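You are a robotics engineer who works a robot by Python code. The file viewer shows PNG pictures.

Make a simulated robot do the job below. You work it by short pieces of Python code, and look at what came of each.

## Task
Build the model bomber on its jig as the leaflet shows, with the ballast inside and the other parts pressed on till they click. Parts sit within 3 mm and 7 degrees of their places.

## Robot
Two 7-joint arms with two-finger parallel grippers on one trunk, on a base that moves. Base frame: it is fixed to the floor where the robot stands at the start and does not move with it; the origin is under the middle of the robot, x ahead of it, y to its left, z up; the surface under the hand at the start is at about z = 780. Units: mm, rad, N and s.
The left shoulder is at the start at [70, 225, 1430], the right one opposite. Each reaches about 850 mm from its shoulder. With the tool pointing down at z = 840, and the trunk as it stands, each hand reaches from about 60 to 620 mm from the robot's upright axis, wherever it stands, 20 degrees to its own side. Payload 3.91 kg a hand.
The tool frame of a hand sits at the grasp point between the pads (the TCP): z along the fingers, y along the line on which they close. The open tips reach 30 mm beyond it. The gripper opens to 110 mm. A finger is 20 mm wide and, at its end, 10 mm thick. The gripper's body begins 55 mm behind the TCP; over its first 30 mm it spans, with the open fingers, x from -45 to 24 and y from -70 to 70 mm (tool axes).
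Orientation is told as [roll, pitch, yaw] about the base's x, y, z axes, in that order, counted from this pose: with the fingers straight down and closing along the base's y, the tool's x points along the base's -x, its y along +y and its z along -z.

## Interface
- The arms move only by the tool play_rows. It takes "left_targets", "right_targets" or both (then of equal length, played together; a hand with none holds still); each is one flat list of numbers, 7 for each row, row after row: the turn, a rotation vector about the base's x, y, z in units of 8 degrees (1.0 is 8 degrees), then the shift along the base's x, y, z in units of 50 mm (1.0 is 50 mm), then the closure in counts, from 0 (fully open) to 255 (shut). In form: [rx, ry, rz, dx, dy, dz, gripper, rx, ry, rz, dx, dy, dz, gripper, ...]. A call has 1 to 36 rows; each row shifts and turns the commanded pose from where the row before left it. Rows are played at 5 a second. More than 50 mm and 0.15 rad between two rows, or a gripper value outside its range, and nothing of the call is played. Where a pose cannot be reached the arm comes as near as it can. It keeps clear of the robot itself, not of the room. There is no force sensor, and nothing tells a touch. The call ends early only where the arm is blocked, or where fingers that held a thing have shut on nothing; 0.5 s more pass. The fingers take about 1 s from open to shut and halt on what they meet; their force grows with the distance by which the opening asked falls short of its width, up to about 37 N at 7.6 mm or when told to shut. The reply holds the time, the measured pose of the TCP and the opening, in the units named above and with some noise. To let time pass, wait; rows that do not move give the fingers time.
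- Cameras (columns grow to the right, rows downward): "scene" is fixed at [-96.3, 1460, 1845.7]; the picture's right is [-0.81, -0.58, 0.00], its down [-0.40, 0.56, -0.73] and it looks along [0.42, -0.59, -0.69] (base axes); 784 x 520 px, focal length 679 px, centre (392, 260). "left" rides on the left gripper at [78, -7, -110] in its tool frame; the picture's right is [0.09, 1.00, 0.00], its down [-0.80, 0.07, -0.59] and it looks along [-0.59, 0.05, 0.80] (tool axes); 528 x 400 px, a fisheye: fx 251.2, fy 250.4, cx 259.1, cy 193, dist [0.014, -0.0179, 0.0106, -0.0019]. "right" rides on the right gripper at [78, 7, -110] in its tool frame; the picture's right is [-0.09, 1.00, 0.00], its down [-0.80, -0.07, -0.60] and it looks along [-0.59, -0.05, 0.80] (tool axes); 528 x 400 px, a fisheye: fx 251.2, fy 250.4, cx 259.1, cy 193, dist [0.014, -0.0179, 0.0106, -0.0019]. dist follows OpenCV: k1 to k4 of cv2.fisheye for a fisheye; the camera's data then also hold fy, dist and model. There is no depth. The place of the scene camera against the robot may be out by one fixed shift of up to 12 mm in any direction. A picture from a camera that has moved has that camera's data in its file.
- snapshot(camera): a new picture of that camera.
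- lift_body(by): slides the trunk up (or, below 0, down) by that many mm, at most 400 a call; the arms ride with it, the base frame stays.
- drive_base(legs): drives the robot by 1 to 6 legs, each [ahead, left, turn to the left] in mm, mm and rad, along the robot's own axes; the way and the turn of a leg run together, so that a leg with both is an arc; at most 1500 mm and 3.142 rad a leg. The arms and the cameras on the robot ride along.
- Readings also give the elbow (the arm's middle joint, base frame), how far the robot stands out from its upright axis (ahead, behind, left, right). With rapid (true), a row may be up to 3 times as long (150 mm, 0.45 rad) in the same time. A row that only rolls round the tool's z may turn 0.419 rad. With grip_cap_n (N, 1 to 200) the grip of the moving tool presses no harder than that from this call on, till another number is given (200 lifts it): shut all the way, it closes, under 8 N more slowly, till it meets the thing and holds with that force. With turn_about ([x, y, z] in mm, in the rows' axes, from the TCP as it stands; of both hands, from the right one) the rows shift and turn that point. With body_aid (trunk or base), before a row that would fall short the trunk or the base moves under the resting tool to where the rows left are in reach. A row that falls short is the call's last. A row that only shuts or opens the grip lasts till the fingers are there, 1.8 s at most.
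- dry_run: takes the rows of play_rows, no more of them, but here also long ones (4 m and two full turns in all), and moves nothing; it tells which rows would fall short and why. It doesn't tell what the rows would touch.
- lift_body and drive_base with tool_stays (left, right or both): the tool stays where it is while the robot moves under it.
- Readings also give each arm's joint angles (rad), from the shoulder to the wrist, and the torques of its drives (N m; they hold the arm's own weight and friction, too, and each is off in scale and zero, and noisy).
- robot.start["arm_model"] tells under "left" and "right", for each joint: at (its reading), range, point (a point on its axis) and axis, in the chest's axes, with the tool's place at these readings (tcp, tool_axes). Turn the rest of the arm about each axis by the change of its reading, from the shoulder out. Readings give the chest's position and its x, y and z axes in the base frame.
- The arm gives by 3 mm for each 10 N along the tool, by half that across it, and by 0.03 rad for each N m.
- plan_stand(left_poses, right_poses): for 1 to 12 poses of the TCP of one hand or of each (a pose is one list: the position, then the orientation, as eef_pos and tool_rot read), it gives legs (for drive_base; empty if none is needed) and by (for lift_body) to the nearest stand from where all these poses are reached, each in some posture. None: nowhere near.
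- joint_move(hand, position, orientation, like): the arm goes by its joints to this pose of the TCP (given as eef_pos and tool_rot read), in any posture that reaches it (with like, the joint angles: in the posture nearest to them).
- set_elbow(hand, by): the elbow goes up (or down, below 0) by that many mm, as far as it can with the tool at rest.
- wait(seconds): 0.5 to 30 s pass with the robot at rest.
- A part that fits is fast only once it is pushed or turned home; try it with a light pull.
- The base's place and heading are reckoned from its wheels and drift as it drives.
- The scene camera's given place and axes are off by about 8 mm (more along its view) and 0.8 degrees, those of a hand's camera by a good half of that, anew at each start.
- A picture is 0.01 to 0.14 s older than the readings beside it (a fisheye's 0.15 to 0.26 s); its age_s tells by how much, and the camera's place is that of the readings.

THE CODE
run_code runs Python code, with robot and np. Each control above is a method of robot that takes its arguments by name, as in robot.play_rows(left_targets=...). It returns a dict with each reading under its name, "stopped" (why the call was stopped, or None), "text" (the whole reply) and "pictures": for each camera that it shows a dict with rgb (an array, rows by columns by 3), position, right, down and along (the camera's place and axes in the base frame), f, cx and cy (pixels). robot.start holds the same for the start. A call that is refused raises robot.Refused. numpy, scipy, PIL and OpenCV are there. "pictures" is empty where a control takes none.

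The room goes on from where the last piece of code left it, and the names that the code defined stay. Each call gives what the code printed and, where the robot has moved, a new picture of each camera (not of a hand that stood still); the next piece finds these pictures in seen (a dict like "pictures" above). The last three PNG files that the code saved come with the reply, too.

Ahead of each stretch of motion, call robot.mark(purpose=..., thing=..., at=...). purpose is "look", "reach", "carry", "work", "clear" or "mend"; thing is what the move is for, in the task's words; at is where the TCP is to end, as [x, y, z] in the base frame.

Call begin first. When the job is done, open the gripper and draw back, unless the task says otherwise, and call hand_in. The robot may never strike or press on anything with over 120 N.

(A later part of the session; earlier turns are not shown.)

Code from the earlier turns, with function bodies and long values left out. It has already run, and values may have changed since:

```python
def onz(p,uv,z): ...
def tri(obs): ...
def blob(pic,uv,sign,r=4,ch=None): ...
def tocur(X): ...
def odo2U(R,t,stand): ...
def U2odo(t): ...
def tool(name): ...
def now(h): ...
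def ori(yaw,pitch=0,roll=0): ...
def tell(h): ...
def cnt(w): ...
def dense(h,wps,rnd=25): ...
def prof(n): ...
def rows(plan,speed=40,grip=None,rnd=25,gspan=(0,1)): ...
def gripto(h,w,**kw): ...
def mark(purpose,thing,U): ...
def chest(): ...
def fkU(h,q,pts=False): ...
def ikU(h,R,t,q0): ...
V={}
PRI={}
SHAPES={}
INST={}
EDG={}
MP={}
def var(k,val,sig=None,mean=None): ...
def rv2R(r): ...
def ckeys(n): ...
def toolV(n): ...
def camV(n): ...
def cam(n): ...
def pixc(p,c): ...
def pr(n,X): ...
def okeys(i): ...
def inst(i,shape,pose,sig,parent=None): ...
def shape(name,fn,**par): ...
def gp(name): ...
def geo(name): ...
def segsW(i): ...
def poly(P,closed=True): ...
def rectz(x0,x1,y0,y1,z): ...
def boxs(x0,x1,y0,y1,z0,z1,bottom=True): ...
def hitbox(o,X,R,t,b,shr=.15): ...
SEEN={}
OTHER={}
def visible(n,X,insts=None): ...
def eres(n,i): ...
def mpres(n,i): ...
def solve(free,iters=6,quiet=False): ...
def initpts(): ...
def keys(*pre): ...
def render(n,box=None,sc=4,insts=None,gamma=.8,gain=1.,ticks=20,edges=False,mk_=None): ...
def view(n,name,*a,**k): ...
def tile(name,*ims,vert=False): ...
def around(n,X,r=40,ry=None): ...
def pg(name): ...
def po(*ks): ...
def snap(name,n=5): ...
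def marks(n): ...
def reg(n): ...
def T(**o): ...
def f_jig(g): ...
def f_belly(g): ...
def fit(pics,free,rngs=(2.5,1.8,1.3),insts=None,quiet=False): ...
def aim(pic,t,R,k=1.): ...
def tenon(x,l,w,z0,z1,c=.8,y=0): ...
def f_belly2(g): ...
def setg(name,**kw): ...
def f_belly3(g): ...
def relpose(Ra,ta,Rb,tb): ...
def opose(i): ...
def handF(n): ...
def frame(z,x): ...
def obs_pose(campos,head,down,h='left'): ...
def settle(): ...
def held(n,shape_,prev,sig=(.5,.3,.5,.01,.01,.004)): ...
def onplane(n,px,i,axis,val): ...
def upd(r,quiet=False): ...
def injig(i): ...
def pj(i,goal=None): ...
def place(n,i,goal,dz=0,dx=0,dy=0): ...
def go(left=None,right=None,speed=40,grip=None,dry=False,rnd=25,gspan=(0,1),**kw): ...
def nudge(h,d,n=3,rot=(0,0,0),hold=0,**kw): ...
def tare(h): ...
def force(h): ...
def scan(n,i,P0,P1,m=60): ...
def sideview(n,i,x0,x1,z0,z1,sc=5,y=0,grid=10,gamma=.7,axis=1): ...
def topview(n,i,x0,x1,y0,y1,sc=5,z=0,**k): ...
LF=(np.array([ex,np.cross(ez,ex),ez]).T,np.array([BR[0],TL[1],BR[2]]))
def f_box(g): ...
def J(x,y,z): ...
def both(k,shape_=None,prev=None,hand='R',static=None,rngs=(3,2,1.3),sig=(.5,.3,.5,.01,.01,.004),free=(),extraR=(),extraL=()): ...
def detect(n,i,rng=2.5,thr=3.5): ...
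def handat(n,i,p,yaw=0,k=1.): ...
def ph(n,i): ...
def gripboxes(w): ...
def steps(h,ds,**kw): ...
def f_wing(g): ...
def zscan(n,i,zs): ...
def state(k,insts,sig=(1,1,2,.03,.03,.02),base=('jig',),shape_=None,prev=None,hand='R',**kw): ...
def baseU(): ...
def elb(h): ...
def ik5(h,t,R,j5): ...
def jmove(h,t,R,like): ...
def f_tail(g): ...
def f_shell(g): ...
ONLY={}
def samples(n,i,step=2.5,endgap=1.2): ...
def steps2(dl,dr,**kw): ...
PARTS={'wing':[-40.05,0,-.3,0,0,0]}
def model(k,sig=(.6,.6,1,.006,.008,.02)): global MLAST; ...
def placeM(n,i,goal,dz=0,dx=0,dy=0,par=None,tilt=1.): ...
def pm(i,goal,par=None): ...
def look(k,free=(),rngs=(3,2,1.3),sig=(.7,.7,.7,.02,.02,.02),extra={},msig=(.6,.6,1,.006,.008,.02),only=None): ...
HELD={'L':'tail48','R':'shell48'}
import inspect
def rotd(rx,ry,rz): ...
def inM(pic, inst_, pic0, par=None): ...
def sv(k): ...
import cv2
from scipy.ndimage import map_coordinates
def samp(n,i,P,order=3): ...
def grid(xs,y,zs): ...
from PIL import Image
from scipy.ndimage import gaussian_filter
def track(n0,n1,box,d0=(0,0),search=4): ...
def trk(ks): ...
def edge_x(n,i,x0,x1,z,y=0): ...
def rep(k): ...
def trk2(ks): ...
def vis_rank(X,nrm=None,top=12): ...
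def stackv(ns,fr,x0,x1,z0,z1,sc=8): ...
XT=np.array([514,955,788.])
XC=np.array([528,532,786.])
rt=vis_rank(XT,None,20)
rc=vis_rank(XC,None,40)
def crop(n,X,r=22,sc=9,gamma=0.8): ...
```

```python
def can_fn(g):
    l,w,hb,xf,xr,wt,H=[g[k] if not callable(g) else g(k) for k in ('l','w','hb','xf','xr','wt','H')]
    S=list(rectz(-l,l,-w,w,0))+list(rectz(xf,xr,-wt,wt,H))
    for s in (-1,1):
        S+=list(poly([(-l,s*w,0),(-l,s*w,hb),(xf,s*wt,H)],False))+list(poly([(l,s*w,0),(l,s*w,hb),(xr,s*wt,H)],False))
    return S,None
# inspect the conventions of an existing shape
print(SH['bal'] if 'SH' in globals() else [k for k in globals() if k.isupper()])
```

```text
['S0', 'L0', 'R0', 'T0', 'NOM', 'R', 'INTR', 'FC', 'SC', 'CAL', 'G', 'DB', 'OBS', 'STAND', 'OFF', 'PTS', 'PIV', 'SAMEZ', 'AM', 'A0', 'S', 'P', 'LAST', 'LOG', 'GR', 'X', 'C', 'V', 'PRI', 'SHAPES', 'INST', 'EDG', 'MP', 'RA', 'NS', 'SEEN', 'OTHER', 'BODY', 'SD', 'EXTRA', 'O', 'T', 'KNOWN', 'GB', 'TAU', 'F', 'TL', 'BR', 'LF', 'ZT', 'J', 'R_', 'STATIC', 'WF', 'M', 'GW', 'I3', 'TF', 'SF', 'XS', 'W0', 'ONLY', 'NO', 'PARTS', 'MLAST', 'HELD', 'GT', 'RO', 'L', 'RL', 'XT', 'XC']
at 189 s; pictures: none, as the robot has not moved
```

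```python
print(SHAPES['bal'])
f=SHAPES['bal'][0] if isinstance(SHAPES['bal'],(tuple,list)) else SHAPES['bal']
import dis
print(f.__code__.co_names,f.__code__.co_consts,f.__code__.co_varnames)
print([ (i.opname,i.argval) for i in dis.get_instructions(f)][:25])
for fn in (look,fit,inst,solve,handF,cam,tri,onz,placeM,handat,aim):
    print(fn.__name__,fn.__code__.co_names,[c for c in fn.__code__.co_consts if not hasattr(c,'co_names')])
print(boxs(0,1,0,2,0,3)[:2], list(MP.items())[:2] if isinstance(MP,dict) else MP[:2], OTHER, {k:(v if len(v)<5 else len(v)) for k,v in ONLY.items()})
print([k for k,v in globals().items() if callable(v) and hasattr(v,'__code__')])
```

```text
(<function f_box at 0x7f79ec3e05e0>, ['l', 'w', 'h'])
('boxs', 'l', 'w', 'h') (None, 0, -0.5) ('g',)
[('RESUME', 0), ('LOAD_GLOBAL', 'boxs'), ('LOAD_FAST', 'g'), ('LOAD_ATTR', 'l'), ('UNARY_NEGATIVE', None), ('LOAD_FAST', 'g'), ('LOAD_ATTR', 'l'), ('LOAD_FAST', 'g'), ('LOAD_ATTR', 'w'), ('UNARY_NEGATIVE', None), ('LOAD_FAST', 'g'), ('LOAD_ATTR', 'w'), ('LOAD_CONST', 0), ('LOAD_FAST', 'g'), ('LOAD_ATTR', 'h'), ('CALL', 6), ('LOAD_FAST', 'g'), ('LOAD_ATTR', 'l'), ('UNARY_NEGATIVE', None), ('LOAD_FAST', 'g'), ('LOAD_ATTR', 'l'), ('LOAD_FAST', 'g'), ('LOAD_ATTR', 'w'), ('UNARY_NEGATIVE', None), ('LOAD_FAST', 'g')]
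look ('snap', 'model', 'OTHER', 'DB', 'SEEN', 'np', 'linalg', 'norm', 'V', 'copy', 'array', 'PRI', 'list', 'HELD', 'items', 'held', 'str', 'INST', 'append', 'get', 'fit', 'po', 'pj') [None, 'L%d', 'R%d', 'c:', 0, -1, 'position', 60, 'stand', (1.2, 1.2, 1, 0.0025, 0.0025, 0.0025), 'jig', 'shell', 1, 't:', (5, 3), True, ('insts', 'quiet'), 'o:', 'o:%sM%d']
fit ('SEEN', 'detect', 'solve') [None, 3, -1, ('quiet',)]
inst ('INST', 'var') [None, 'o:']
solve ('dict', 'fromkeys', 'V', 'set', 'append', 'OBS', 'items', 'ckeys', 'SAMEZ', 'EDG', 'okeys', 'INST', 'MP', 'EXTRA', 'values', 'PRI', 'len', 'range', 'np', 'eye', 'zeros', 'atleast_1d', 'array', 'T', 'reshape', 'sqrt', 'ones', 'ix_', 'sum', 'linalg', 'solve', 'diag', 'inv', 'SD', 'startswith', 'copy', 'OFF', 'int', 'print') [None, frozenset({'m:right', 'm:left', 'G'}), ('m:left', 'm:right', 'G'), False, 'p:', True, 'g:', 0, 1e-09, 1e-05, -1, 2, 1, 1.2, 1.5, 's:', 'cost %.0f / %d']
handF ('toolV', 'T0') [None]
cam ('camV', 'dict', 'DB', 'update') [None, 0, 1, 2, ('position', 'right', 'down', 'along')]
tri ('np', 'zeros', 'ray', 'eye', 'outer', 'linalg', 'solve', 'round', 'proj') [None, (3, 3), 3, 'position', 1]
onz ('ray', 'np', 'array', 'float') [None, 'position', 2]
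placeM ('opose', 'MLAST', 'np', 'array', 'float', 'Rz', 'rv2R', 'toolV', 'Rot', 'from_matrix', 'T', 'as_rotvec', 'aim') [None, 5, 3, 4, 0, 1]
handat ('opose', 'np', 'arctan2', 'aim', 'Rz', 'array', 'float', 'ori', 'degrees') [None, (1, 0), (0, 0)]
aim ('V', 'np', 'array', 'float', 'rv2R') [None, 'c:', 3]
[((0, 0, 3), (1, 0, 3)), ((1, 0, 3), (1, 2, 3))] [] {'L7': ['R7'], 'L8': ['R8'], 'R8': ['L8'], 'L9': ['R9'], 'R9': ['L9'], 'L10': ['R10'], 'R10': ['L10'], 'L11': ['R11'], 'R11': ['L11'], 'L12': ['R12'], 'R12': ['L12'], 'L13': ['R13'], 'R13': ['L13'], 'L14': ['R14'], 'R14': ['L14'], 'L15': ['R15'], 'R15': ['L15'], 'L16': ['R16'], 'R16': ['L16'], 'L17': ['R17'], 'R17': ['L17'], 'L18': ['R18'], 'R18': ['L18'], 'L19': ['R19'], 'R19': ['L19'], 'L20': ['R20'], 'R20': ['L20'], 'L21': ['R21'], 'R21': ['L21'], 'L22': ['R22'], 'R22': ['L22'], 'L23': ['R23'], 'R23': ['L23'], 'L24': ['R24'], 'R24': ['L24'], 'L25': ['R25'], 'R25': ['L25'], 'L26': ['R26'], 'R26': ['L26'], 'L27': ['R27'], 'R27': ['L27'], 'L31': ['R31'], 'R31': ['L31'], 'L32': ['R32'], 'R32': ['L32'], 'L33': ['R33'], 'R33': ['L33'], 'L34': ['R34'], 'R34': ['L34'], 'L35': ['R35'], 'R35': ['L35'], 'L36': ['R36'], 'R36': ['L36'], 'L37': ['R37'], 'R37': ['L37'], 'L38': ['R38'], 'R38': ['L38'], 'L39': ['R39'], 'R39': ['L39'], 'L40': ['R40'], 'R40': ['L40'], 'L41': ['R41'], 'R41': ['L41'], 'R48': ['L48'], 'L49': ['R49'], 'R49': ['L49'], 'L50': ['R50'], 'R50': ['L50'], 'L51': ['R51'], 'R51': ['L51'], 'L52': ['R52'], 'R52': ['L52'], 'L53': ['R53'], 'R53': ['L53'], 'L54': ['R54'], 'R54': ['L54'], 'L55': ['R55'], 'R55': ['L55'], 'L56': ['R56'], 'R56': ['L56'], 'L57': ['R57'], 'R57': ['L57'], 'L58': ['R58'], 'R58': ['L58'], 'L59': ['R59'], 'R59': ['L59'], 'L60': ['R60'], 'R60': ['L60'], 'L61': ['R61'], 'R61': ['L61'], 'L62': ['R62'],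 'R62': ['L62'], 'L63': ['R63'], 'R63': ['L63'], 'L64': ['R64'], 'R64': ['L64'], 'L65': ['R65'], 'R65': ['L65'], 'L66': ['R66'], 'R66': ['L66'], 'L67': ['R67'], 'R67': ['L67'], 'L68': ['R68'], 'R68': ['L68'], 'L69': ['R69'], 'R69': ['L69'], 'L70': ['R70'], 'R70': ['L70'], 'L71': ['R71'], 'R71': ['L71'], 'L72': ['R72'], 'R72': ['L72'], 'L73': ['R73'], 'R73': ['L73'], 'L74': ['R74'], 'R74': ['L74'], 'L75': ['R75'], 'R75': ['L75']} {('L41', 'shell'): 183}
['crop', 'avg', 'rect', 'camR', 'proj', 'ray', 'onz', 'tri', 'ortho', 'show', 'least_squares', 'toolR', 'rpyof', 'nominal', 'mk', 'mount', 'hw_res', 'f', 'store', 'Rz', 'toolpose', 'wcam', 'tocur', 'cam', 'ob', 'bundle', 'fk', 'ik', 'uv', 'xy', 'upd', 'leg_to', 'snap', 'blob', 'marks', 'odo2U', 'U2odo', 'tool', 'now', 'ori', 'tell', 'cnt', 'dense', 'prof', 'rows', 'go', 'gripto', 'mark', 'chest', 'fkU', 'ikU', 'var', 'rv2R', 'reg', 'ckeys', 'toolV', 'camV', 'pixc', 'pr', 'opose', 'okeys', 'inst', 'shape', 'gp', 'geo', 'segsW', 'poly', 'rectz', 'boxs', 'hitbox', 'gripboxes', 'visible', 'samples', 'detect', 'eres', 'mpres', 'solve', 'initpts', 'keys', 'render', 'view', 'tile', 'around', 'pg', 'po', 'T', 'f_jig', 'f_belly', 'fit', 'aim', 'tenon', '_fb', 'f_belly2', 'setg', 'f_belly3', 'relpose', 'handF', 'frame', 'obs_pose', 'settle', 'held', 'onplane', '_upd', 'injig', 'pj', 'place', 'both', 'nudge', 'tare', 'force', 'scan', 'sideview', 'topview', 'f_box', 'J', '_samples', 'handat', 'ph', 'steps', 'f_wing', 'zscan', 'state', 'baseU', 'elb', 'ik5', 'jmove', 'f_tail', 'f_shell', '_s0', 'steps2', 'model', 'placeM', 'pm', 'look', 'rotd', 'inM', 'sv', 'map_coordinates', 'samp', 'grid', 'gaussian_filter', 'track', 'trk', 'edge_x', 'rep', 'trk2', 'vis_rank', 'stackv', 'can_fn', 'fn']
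at 189 s; pictures: none, as the robot has not moved
```

```python
def f_can(g):
    S=list(rectz(-g.l,g.l,-g.w,g.w,0))+list(rectz(g.xf,g.xr,-g.wt,g.wt,g.H))
    for s in (-1,1):
        S+=list(poly([(-g.l,s*g.w,0),(-g.l,s*g.w,g.hb),(g.xf,s*g.wt,g.H)],False))+list(poly([(g.l,s*g.w,0),(g.l,s*g.w,g.hb),(g.xr,s*g.wt,g.H)],False))
    B=[(-g.l,g.l,-g.w,g.w,-0.5,g.hb)]
    for a in (0.25,0.5,0.75,1.0):
        B.append((-g.l+a*(g.xf+g.l),g.l+a*(g.xr-g.l),-g.w-a*(g.wt-g.w),g.w+a*(g.wt-g.w),0,g.hb+a*(g.H-g.hb)))
    return S,B
print(f_box(gp('bal'))[1])
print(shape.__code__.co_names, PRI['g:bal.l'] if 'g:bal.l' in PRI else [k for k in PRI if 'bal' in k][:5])
for nm,obs in (('top FR',[('R40',(365.2,75.5)),('L40',(144.8,36.3)),('R19',(44.3,40.3))]),('top FL',[('R40',(377.8,73.6)),('L40',(157.8,36.3)),('R19',(54.5,36.5))]),('top RR',[('R40',(366.3,89.5)),('L40',(144,50.8)),('R19',(46.3,55.2))]),('top RL',[('R40',(379.4,87.3)),('L40',(157.5,50.5)),('R19',(56,51.2))])):
    print(nm,tri([(cam(n),p) for n,p in obs]))
for n,p in (('R40',(357.3,67)),('R40',(359.7,86.3)),('L40',(165.2,29.3)),('L40',(163.7,49.3)),('R19',(64.3,27.7)),('R19',(66.7,48))): print(n,onz(cam(n),p,779.5))
tile('a.png',*[crop(n,XT) for n in ('R27','R24','R19')])
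tile('b.png',*[crop(n,XT) for n in ('L40','S0','L3')])
```

```text
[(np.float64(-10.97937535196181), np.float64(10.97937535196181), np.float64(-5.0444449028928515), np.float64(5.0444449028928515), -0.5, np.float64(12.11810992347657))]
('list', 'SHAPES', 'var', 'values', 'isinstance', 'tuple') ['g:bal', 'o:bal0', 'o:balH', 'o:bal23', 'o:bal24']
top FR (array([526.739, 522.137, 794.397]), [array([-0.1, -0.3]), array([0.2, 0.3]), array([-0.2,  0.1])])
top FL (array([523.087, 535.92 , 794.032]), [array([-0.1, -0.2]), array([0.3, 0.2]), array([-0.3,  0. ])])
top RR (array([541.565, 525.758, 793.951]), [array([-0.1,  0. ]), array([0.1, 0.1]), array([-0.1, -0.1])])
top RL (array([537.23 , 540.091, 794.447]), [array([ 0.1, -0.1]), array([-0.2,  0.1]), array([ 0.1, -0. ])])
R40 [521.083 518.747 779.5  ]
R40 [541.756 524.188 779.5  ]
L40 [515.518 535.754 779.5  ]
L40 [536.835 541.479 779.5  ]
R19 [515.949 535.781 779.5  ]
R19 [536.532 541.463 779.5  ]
at 189 s; pictures: a.png, b.png
```

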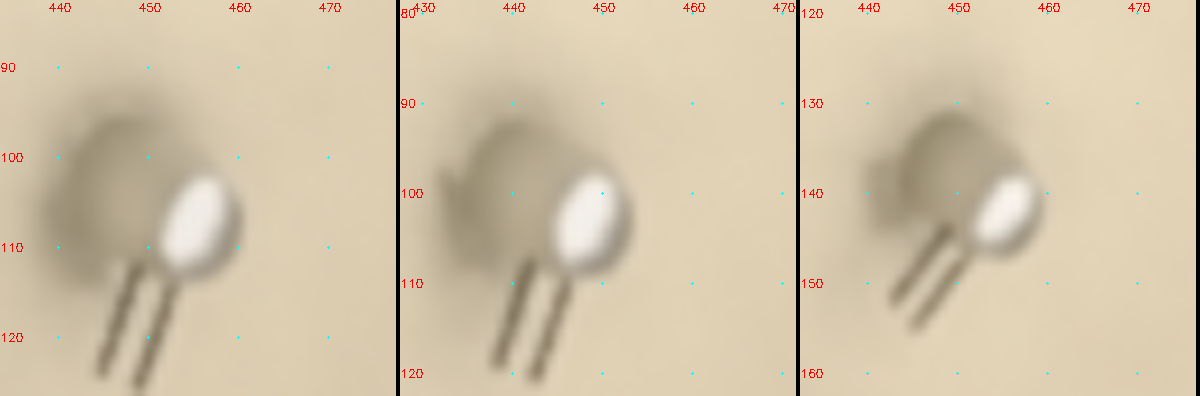

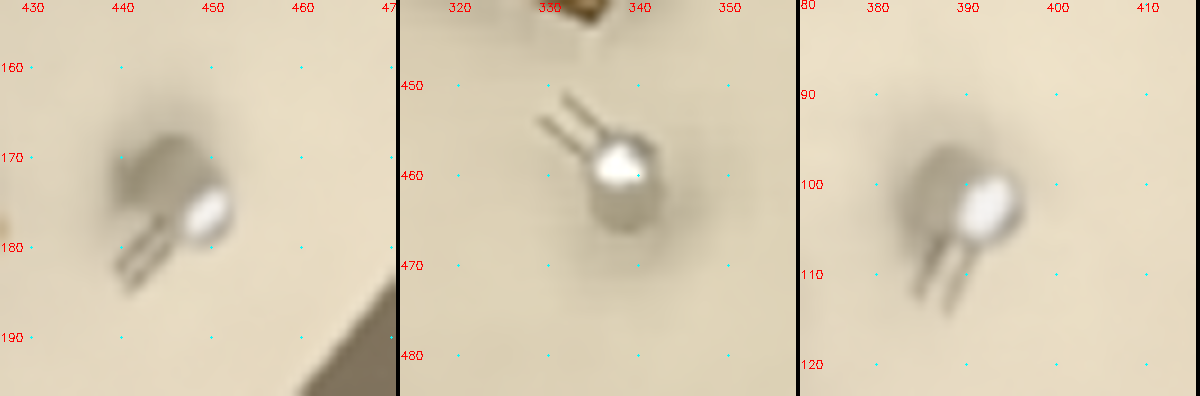

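```python
shape('can',f_can,l=(10.9,.6),w=(9,.5),hb=(6,2),xf=(-4,1.5),xr=(10.9,1),wt=(7.2,1),H=(14.7,1))
inst('can0','can',[528.8,530.1,779.5,0,0,np.radians(15.5)],[3,3,.5,.002,.002,.1])
ps=['R40','L40','R19','R57','R56','R24']
for n in ps: SEEN[n]=SEEN[n]+['can0']
fit(ps,['o:can0','g:can'],insts=['can0']); po('o:can0'); pg('can')
tile('a.png',*[render(n,around(n,XC,20),9,insts=['can0']) for n in ps[:3]])
tile('b.png',*[render(n,around(n,XC,15),12,insts=['can0']) for n in ps[3:]])
gR=tri([(cam(n),p) for n,p in [('R24',(438.4,119.6)),('R19',(442.8,152.4)),('L40',(439.2,183)),('L2',(384,112.3)),('L7',(187.4,78.5)),('S0',(331.5,451))]])
gL=tri([(cam(n),p) for n,p in [('R24',(442.5,121)),('R19',(445,155.2)),('L40',(440.5,185.2)),('L2',(387.6,113.8)),('L7',(190.8,79.5)),('S0',(329,453.5))]])
dm=tri([(cam(n),p) for n,p in [('R24',(448.2,103)),('R19',(455,141.7)),('L40',(449.3,176)),('L2',(392,101.8)),('L7',(192.4,68.6)),('S0',(337.8,459))]])
print(gR,gL,dm,sep='\n')
d=(gR[0]+gL[0])/2-dm[0]; print(np.degrees(np.arctan2(d[1],d[0])),d)
print(onz(cam('S0'),(339,466.5),779.5),onz(cam('R24'),(435.3,98),779.5),onz(cam('R24'),(440,92),779.5))
```

```text
cost 46 / 189
o:can0 [528.94 530.   779.88  -0.01   0.01  15.9 ] sd [0.1  0.09 0.22 0.11 0.11 0.48]
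can {'l': (11.17, 0.1), 'w': (9.27, 0.15), 'hb': (8.88, 0.58), 'xf': (-3.67, 0.17), 'xr': (11.31, 0.17), 'wt': (7.52, 0.1), 'H': (15.34, 0.24)}
(array([532.022, 940.075, 792.782]), [array([0.1, 0.1]), array([-0.1,  0.2]), array([ 0. , -0.3]), array([ 0.1, -0. ]), array([-0.2, -0. ]), array([-0.1,  0. ])])
(array([533.485, 946.114, 792.715]), [array([0.3, 0.3]), array([0.1, 0.1]), array([ 0.1, -0.3]), array([-0.3,  0.2]), array([-0.1, -0.2]), array([-0.1,  0.1])])
(array([514.438, 948.61 , 792.753]), [array([ 0.2, -0.1]), array([-0.2,  0.2]), array([-0.3, -0. ]), array([0.3, 0.3]), array([-0.1, -0.3]), array([0.2, 0.1])])
-16.75802504069406 [18.315 -5.515 -0.005]
[510.482 953.892 779.5  ] [514.477 941.712 779.5  ] [507.878 946.549 779.5  ]
at 189 s; pictures: a.png, b.png
```

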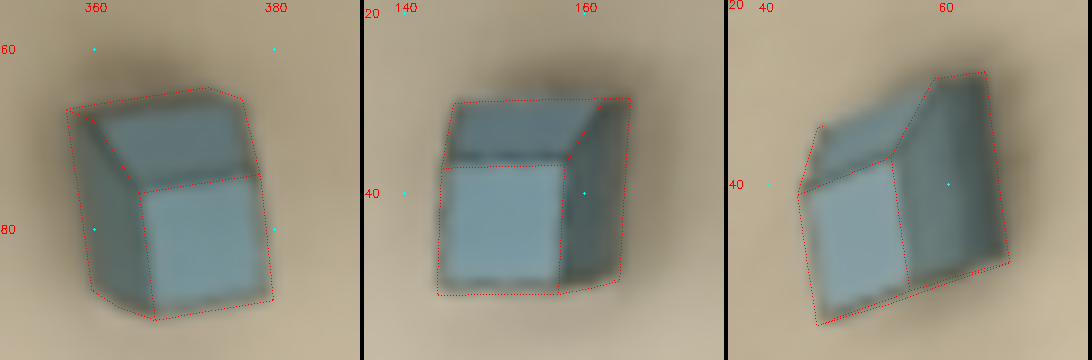

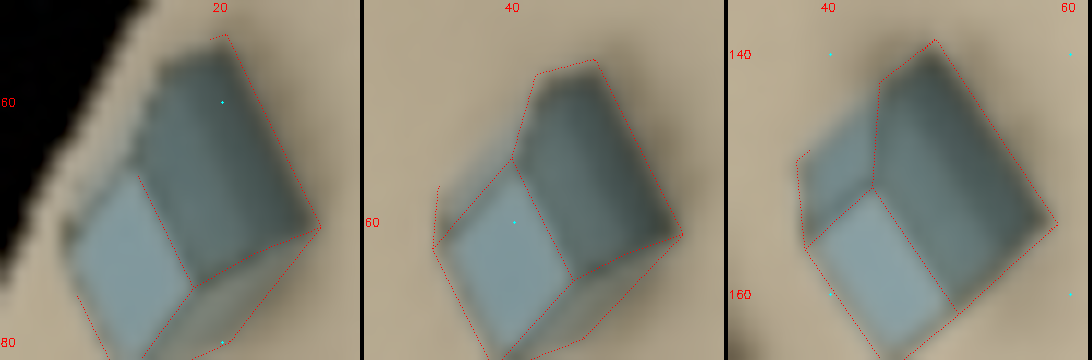

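```python
print([ (n,[i for i in SEEN[n] if INST[i][0]=='shell']) for n in ('L41','R41','R42','L42','R43','L43','L46') if n in SEEN])
ims=[]
for n in ('L41','R41','R42','L42','L43'):
    i=[i for i in SEEN['R42'] if INST[i][0]=='shell'][0]
    Rs,ts=opose(i); print(n,np.round(Rs.T@(cam(n)['position']-ts)))
    ims.append(topview(n,i,-100,-40,-20,20,sc=9,z=14,grid=10,gamma=0.6))
tile('a.png',np.hstack(ims[:2]),np.hstack(ims[2:4]),vert=True)
Rl,tl=now('left'); Rr,tr=now('right')
LT=[(np.array([610,930,915.]),None),(np.array([514.3,948.6,880.]),ori(-16)),(np.array([514.3,948.6,845.]),None)]
RC=[(tr+[0,0,35],None),(np.array([570,620,905.]),None),(np.array([528.9,530,875.]),ori(15.9)),(np.array([528.9,530,845.]),None)]
try: go(left=LT,right=RC,speed=25,grip={'left':34,'right':36},gspan=(0.3,1),dry=True)
except Exception as e: print(e)
```

```text
[('L41', ['shell0']), ('R41', ['shell0']), ('R42', ['shell0']), ('L42', []), ('R43', ['shell0']), ('L43', []), ('L46', [])]
L41 [-146.  257.  267.]
R41 [-148.   47.  239.]
R42 [-76.   6. 167.]
L42 [-136.  223.  165.]
L43 [-139.  224.  146.]
20 every row is in reach
at 189 s; pictures: scene, a.png
```

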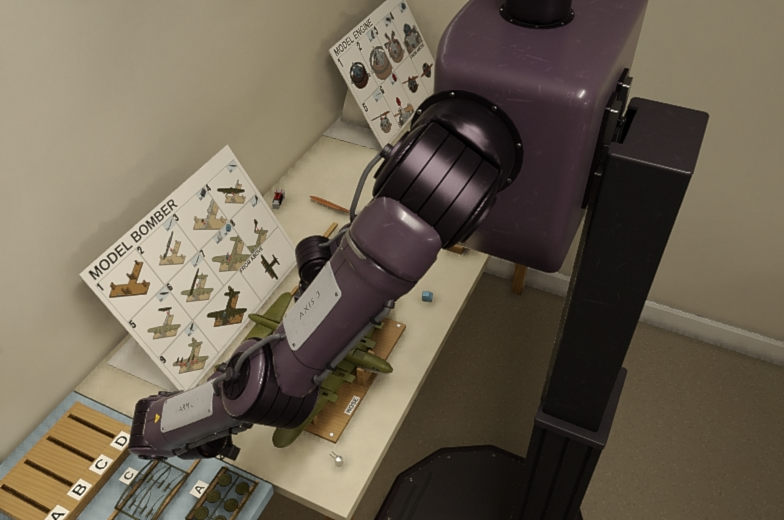

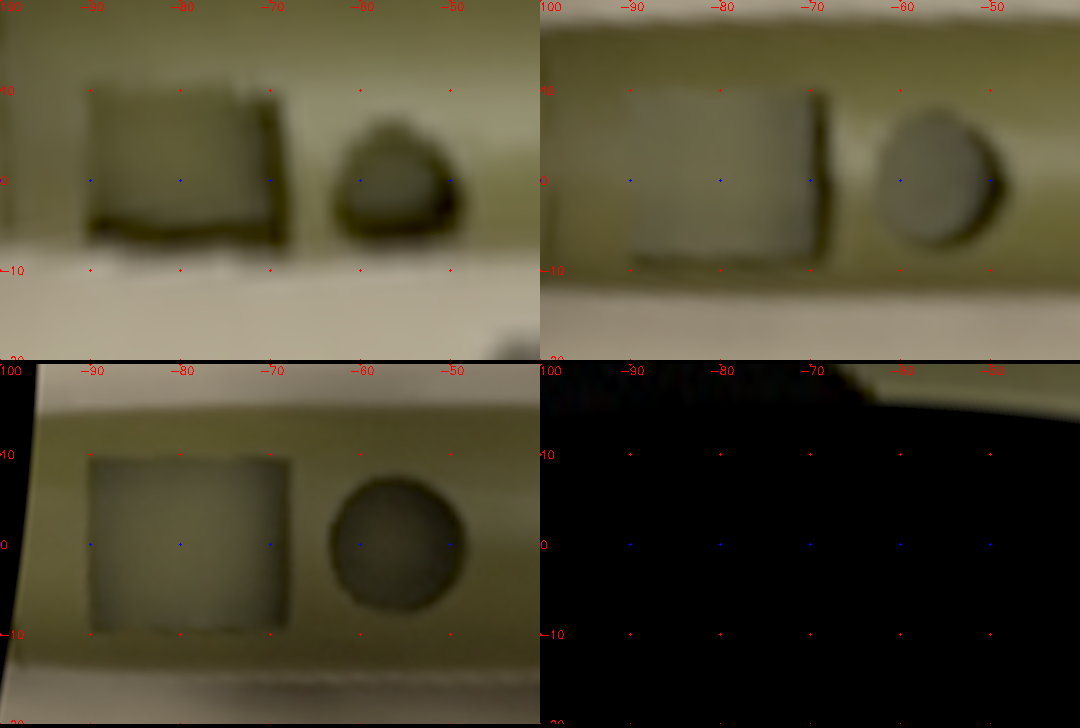

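```python
HELD.clear()
mark('reach','turret and canopy',[514.3,948.6,818])
go(left=LT,right=RC,speed=25,grip={'left':32,'right':36},gspan=(0.3,1))
settle(); tell('left'); tell('right')
look(76)
tile('a.png',crop('L76',np.array([514.3,948.6,790]),30,9),render('R76',around('R76',XC,30),9,insts=['can0']))
view('L76','b.png',(0,0,528,260),2.3)
```

```text
left U pos [512.45 949.44 846.91] rpy [  0.14   0.08 -16.22] w 48.3 q [-0.449, 0.609, -0.367, 1.824, -0.695, -1.044, 0.984] tau [2.05, 3.52, 3.43, 5.92, 0.17, -0.14, 0.04]
right U pos [528.33 531.11 843.9 ] rpy [ 0.37  0.41 16.18] w 36.6 q [-0.562, 0.171, -0.124, 1.815, -0.251, -1.23, 0.141] tau [0.99, 0.08, 0.98, 8.56, -0.05, -0.05, 0.0]
left U pos [511.09 949.14 845.08] rpy [  0.06   0.17 -16.07] w 33.5 q [-0.449, 0.606, -0.361, 1.822, -0.705, -1.044, 0.988] tau [1.76, 3.38, 3.6, 5.89, 0.18, -0.09, -0.03]
right U pos [528.31 531.01 843.9 ] rpy [ 0.37  0.41 16.18] w 36.6 q [-0.564, 0.171, -0.124, 1.815, -0.251, -1.23, 0.141] tau [1.06, 0.5, 0.93, 8.17, -0.08, -0.04, 0.0]
cost 223 / 413
c:L76 [ 0.93 -0.72  1.1  -0.37  0.04  0.47] sd [0.47 0.22 0.54 0.1  0.18 0.09]
c:R76 [ 2.19 -0.42  2.28  0.05 -0.3  -0.21] sd [0.34 0.22 0.51 0.09 0.15 0.07]
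M76 in jig [-19.42  -0.27  47.19] deg [-0.15  0.3  -0.35]
at 195 s; pictures: scene, right, left, a.png, b.png
```

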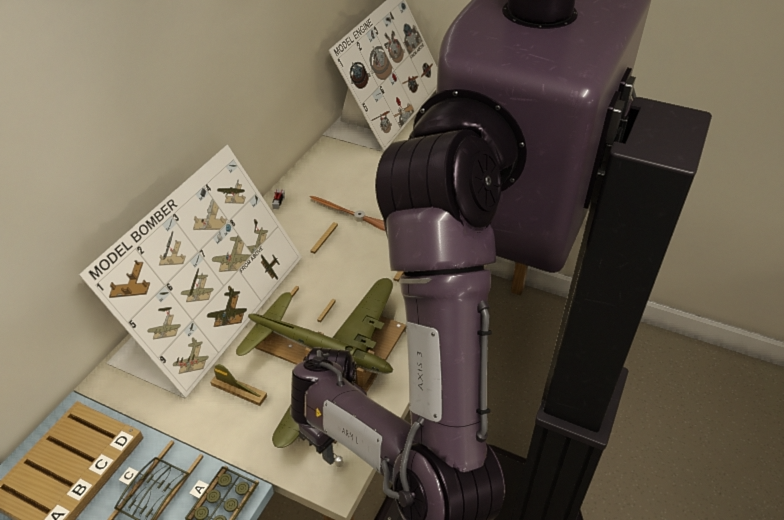

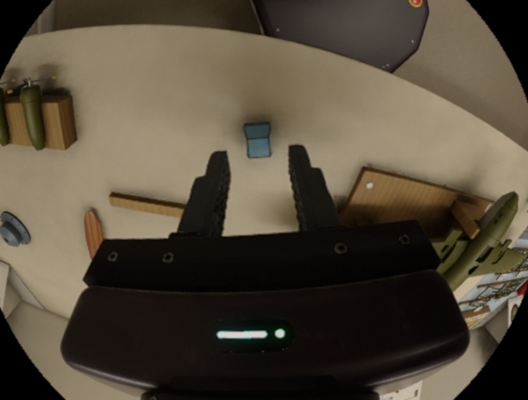

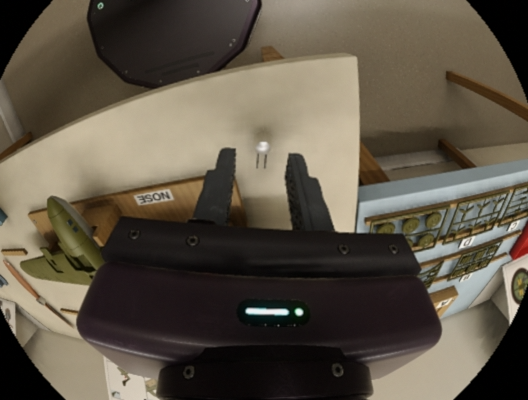

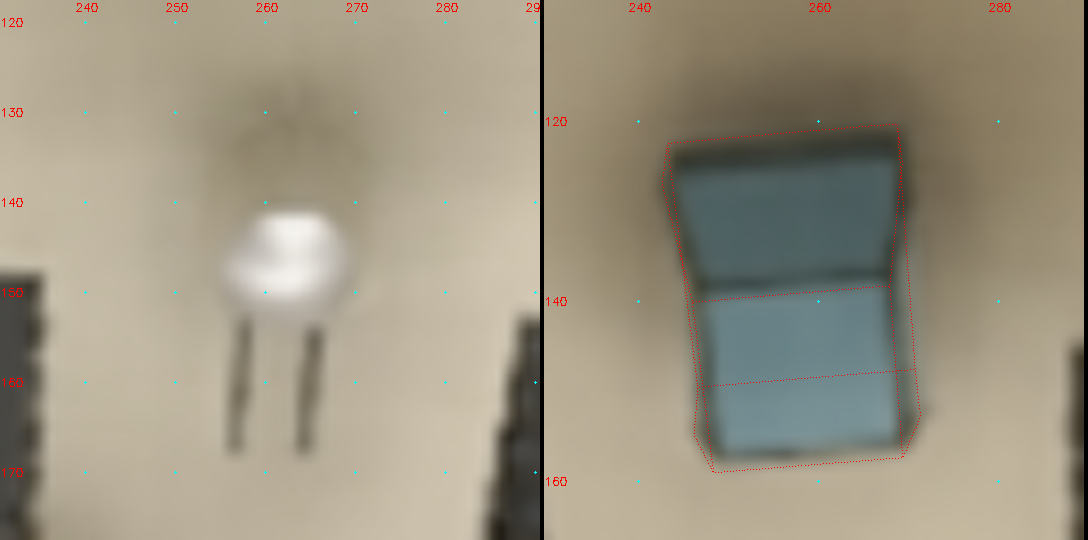

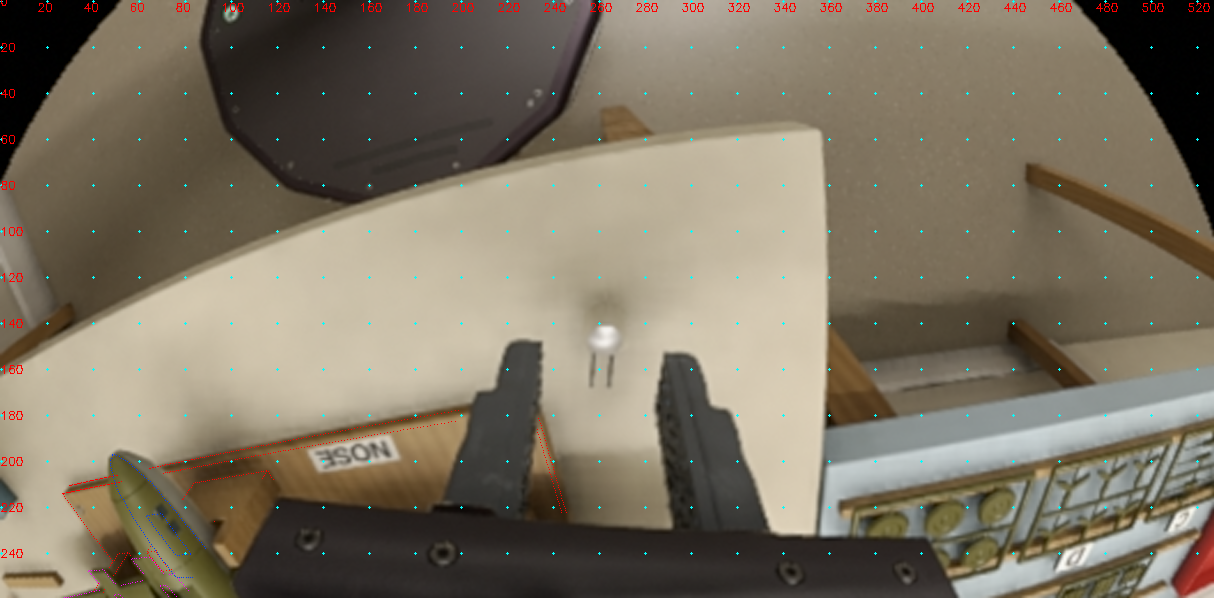

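```python
RX=np.array([-146,-142,-130,-115,-100,-80,-60,0,25,50,75,100,147,158,168.]); RR=np.array([1,5.8,12.05,14.5,16,16.9,17,17,16.8,15.9,14.45,12.6,9.0,7.4,3])
def rad(x): return np.interp(x,RX,RR)
def zdome(x,y): return np.sqrt(max(rad(x)**2-y*y,0))
def f_top(g):
    S=[]
    ys=np.linspace(-g.cw,g.cw,7)
    for x in (g.c0,g.c1): S+=list(poly([(x,y,zdome(x,y)+g.dz) for y in ys],False))
    for s in (-1,1): S+=list(poly([(x,s*g.cw,zdome(x,g.cw)+g.dz) for x in (g.c0,g.c1)],False))
    a=np.linspace(0,2*np.pi,20,endpoint=False); rr=g.tr*1.008
    S+=list(poly([(g.tx+rr*np.cos(t),rr*np.sin(t),zdome(g.tx,rr*np.sin(t))+g.dz) for t in a]))
    xs=np.linspace(g.s0,g.s1,5)
    S+=list(poly([(x,g.sw,zdome(x,g.sw)+g.dz) for x in xs]+[(x,-g.sw,zdome(x,g.sw)+g.dz) for x in xs[::-1]]))
    B=[]
    for x0,x1 in ((-130,-100),(-100,50),(50,100),(100,150)):
        r=min(rad(x0),rad(x1))
        for t in (0.35,0.75): B.append((x0,x1,-r*np.cos(t),r*np.cos(t),-r*np.sin(t),r*np.sin(t)))
    return S,B
shape('top',f_top,c0=(-91.8,1.5),c1=(-68.8,1.5),cw=(9.7,.5),tx=(-57,1.5),tr=(7.8,.4),s0=(62,3),s1=(147,4),sw=(2.1,.3),dz=(0,.15))
ONLY[('*','belly')]=set()
PARTS['wing']=[-40.05,0,-0.3,0,0,np.radians(0.5)]
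PARTS['top']=[0,0,0,0,0,0]
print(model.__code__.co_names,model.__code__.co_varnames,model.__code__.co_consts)
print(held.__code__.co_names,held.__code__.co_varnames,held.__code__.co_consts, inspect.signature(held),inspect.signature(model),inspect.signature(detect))
print(SEEN['R75'],SEEN['L75'],list(EDG.keys())[-8:])
```

```text
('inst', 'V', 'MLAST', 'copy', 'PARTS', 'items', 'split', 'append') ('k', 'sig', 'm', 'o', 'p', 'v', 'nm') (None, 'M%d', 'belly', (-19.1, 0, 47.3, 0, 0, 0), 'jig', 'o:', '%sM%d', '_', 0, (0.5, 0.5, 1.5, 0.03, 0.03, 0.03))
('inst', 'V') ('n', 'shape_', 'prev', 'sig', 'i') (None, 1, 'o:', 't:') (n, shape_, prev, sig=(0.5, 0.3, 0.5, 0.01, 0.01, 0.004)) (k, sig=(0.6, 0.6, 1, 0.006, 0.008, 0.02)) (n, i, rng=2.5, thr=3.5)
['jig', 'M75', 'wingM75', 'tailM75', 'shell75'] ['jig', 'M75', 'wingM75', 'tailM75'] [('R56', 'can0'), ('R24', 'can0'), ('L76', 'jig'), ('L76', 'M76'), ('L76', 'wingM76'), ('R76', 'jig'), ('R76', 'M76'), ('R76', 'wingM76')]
at 195 s; pictures: none, as the robot has not moved
```

```python
def drop(n,i):
    EDG.pop((n,i),None)
    if i in SEEN[n]: SEEN[n]=[j for j in SEEN[n] if j!=i]
for k in (72,73,75):
    for h in 'LR':
        n=h+str(k); drop(n,'M%d'%k); drop(n,'shell%d'%k)
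    inst('wingM%d'%k,'wing',PARTS['wing'],[.1]*3+[.001]*3,'M%d'%k)
    inst('topM%d'%k,'top',PARTS['top'],[.1]*3+[.001]*3,'M%d'%k)
    V['o:M%d'%k][5]-=np.radians(0.5)
    SEEN['R%d'%k]=SEEN['R%d'%k]+['topM%d'%k]
p=V['o:shell0'].copy(); print(p,INST['shell0'])
Rs,ts=opose('shell0'); p[:3]=ts+Rs@[-1,0,-0.5]
inst('top0','top',p,[3,1,1,.01,.005,.01])
for n in ('L41','R41','R42','R43'): SEEN[n]=SEEN[n]+['top0']
setg('top',c0=-90,c1=-67,tx=-55)
tile('a.png',render('R75',(195,0,305,110),5),render('R42',(195,0,305,110),5,insts=['top0']))
tile('b.png',render('R41',around('R41',ts+Rs@[100,0,10],45),6,insts=['top0']),render('L41',around('L41',ts+Rs@[100,0,10],45),6,insts=['top0']))
```

```text
[ 643.108 -293.468  779.519   -0.       0.       0.057] ('shell', None)
at 195 s; pictures: a.png, b.png
```

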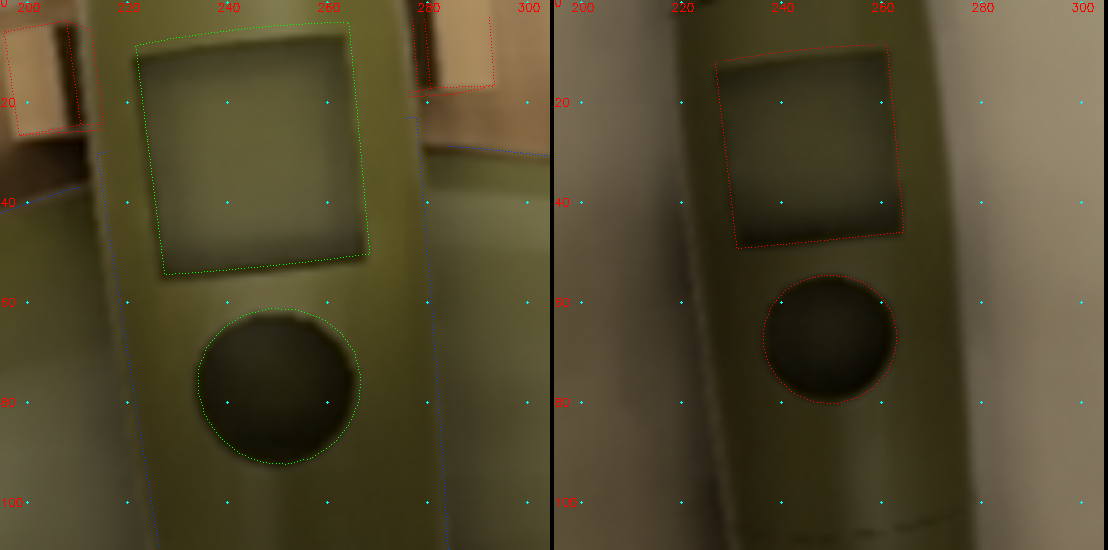

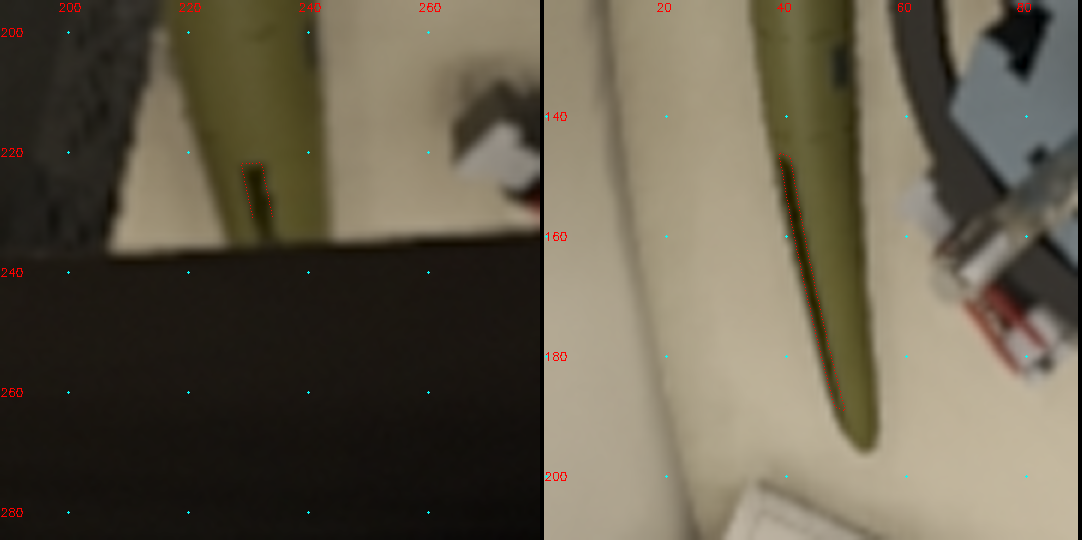

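```python
setg('top',c0=-89,c1=-66.7,tx=-54.9,tr=7.5,cw=9.4)
fit(['R72','R73','R75','L41','R41','R42','R43'],['g:top','o:top0']+['o:M%d'%k for k in (72,73,75)]+['c:R%d'%k for k in (72,73,75)],insts=['top0']+['%sM%d'%(p,k) for p in ('top','wing') for k in (72,73,75)])
pg('top'); pj('M75')
MLAST='M75'
look(77)
# canopy against the right hand
SEEN['R77']=SEEN['R77']+['can0']
fit(['R77'],['o:can0','g:can','c:R77'],insts=['can0']); po('o:can0','c:R77'); pg('can'); ph('R77','can0')
# turret against the left hand
Rh,th=handF('L77')
g1=onz(cam('L77'),(256.6,168.2),792.7); g2=onz(cam('L77'),(264.3,168.4),792.7); dm2=onz(cam('L77'),(262.3,146.8),792.7)
for X in (g1,g2,dm2,onz(cam('L77'),(257.7,153),792.7),onz(cam('L77'),(265.4,154),792.7)): print(X,np.round(Rh.T@(X-th),2))
print(th,np.round(Rh,3))
tile('a.png',crop('L77',np.array([514.3,948.6,790]),30,9),render('R77',around('R77',XC,30),9,insts=['can0']))
view('L77','b.png',(0,130,300,290),4)
```

```text
cost 976 / 1945
top {'c0': (-88.93, 0.05), 'c1': (-66.47, 0.06), 'cw': (9.83, 0.03), 'tx': (-54.84, 0.06), 'tr': (7.68, 0.03), 's0': (63.44, 0.74), 's1': (147.0, 4.0), 'sw': (2.12, 0.12), 'dz': (0.05, 0.14)}
M75 in jig [-19.89  -0.17  47.69] deg [0.1  0.08 0.01]
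cost 135 / 314
c:L77 [ 3.21 -2.58  1.27 -0.16  0.02  0.12] sd [0.36 0.21 0.52 0.08 0.14 0.07]
c:R77 [ 2.19 -0.52  2.62 -0.01 -0.33 -0.2 ] sd [0.31 0.21 0.46 0.08 0.12 0.06]
M77 in jig [-19.16  -0.13  47.28] deg [-0.08  0.4  -0.3 ]
cost 137 / 422
o:can0 [529.06 529.96 779.92   0.02   0.02  15.59] sd [0.09 0.08 0.19 0.11 0.11 0.38]
c:R77 [ 2.22 -0.24  2.39  0.   -0.29 -0.22] sd [0.19 0.1  0.3  0.07 0.12 0.04]
can {'l': (11.08, 0.09), 'w': (9.32, 0.11), 'hb': (8.96, 0.56), 'xf': (-3.87, 0.14), 'xr': (11.06, 0.14), 'wt': (7.5, 0.07), 'H': (15.15, 0.2)}
hand in can0 [ 1.62  0.4  66.37] [0.27 0.11 0.36]
[531.944 940.017 792.7  ] [ 18.89  -1.35 -53.61]
[533.241 945.914 792.7  ] [ 18.52   4.68 -53.6 ]
[514.377 947.737 792.7  ] [ -0.12   1.25 -53.65]
[518.891 943.387 792.7  ] [  5.42  -1.7  -53.65]
[520.808 948.957 792.7  ] [  5.73   4.19 -53.63]
[514.3   946.559 846.355] [[ 0.961  0.275  0.003]
 [-0.275  0.961  0.001]
 [-0.002 -0.002  1.   ]]
at 195 s; pictures: a.png, b.png
```

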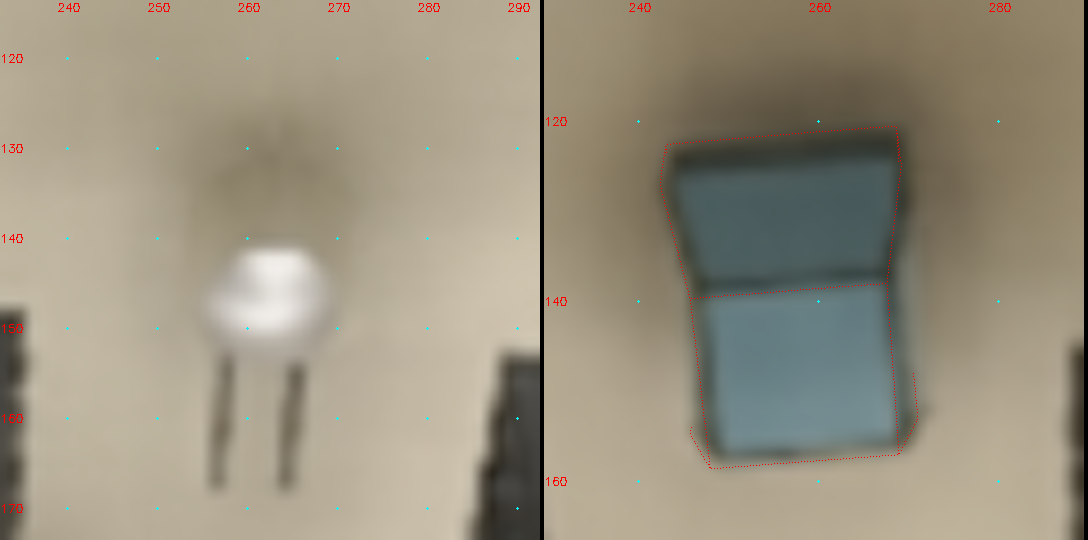

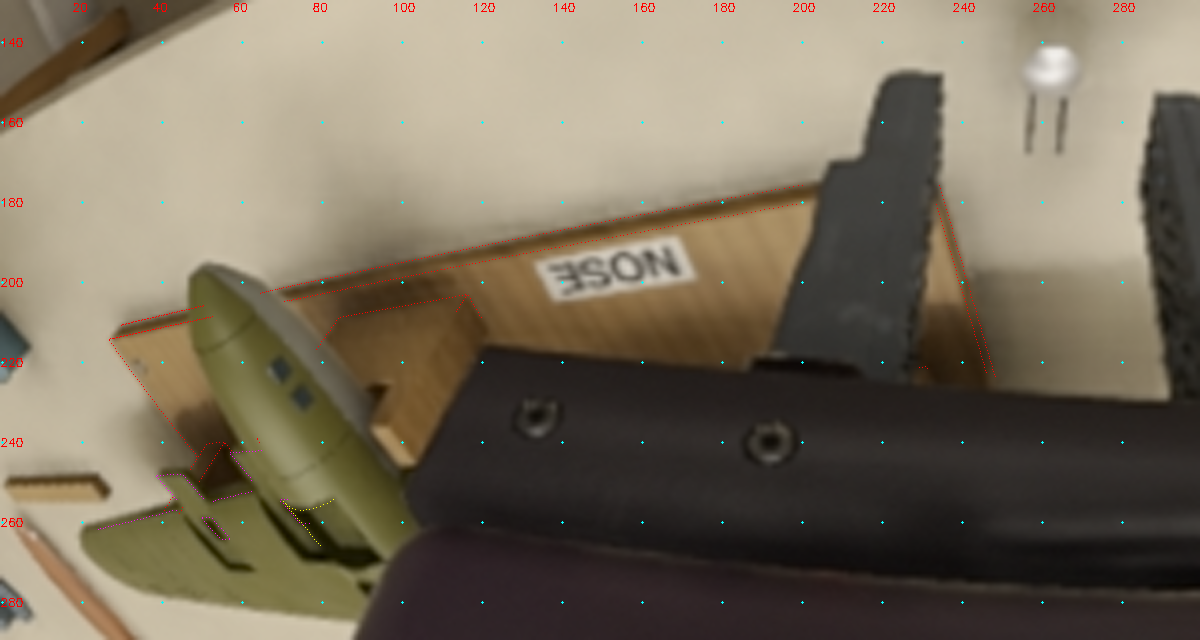

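```python
from scipy.spatial import ConvexHull
def tur_pts(r=7.3,hc=9,H=16):
    a=np.linspace(0,2*np.pi,48,endpoint=False); P=[np.c_[r*np.cos(a),r*np.sin(a),0*a]]
    for t in np.linspace(0,np.pi/2,12): P.append(np.c_[r*np.cos(t)*np.cos(a),r*np.cos(t)*np.sin(a),0*a+hc+(H-hc)*np.sin(t)])
    return np.vstack(P)
def overlay(n,X,curves,r=16,sc=13,lo=None,pts=()):
    u,v=np.array(pr(n,np.array([X])))[0]; im=cam(n)['rgb'].astype(float)
    gx,gy=np.meshgrid(u-r+np.arange(int(2*r*sc))/sc,v-r+np.arange(int(2*r*sc))/sc)
    o=np.stack([map_coordinates(im[...,c],[gy,gx],order=3) for c in range(3)],-1)
    a,b=(np.percentile(o,0.3),np.percentile(o,99.7)) if lo is None else lo
    o=(np.clip((o-a)/(b-a),0,1)**0.8*255).astype(np.uint8).copy()
    for C,col,hull in curves:
        q=np.array(pr(n,C))
        if hull: q=q[ConvexHull(q).vertices]
        q=np.vstack([q,q[:1]]); q=(q-[u-r,v-r])*sc
        s=np.r_[0,np.cumsum(np.linalg.norm(np.diff(q,axis=0),axis=1))]; ss=np.arange(0,s[-1],7)
        for x,y in zip(np.interp(ss,s,q[:,0]),np.interp(ss,s,q[:,1])): cv2.circle(o,(int(round(x)),int(round(y))),1,col,-1)
    return o
c0=np.array([514.3,947.8,779.7]); P=tur_pts()+c0
ims=[overlay(n,c0+[0,0,8],[(P,(255,0,0),True)],r=r,sc=200/r) for n,r in (('R24',16),('R27',16),('R19',14),('L40',11),('S0',10),('L77',20))]
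tile('a.png',np.hstack(ims[:3]),np.hstack(ims[3:]),vert=True)
```

```text
at 195 s; pictures: a.png
```

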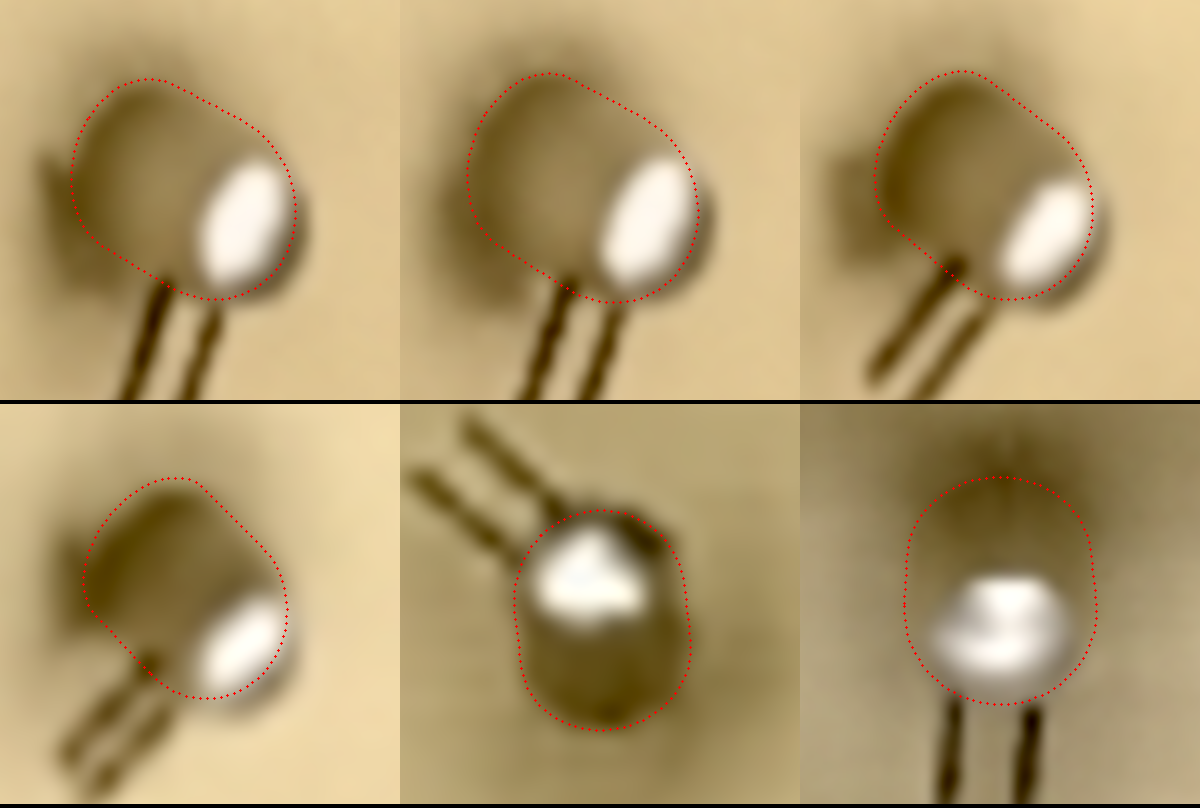

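```python
wl=aim('L77',np.array([514.3,947.8,818.0]),ori(-14.3))
wr=handat('R77','can0',(0,0,36.8),0)
print(wl[0],wr[0])
mark('reach','turret and canopy',wl[0])
go(left=[wl],right=[wr],speed=9,grip={'left':26,'right':30})
settle()
look(78)
SEEN['R78']=SEEN['R78']+['can0']
fit(['R78'],['o:can0','g:can','c:R78'],insts=['can0']); po('o:can0','c:R78'); pg('can'); ph('R78','can0')
print(handF('L78')[1])
P=tur_pts(7.3,10,17.3)+c0
tile('a.png',overlay('L78',c0+[0,0,8],[(P,(255,0,0),True)],r=36,sc=8),render('R78',around('R78',XC,36),8,insts=['can0']))
```

```text
[511.088 950.379 816.726] [526.839 530.2   814.332]
left U pos [512.27 950.03 816.82] rpy [  0.3    0.02 -14.33] w 27.3 q [-0.407, 0.606, -0.44, 1.721, -0.572, -0.99, 0.93] tau [1.3, 4.04, 3.11, 5.57, 0.31, -0.04, -0.04]
right U pos [526.57 528.96 815.27] rpy [-0.08  0.03 15.55] w 30.7 q [-0.52, 0.211, -0.178, 1.702, -0.222, -1.14, 0.178] tau [1.25, 0.21, 0.89, 7.94, -0.03, -0.06, -0.02]
cost 123 / 299
c:L78 [ 2.8  -2.25  1.56 -0.08  0.08 -0.02] sd [0.3  0.37 0.4  0.07 0.13 0.06]
c:R78 [ 2.31 -0.49  1.73 -0.06 -0.37 -0.14] sd [0.33 0.25 0.46 0.1  0.12 0.07]
M78 in jig [-19.17  -0.41  47.16] deg [-0.08  0.63 -0.34]
cost 164 / 453
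o:can0 [529.09 529.92 779.87   0.04   0.02  15.7 ] sd [0.08 0.06 0.16 0.11 0.11 0.31]
c:R78 [ 2.51 -0.12  1.48 -0.05 -0.35 -0.13] sd [0.2  0.09 0.31 0.08 0.12 0.05]
can {'l': (11.05, 0.09), 'w': (9.28, 0.09), 'hb': (8.71, 0.55), 'xf': (-3.91, 0.12), 'xr': (10.96, 0.13), 'wt': (7.49, 0.06), 'H': (15.15, 0.19)}
hand in can0 [-0.28 -0.91 36.88] [-0.25 -0.32 -0.29]
[514.966 947.814 818.369]
at 198 s; pictures: scene, right, left, a.png
```

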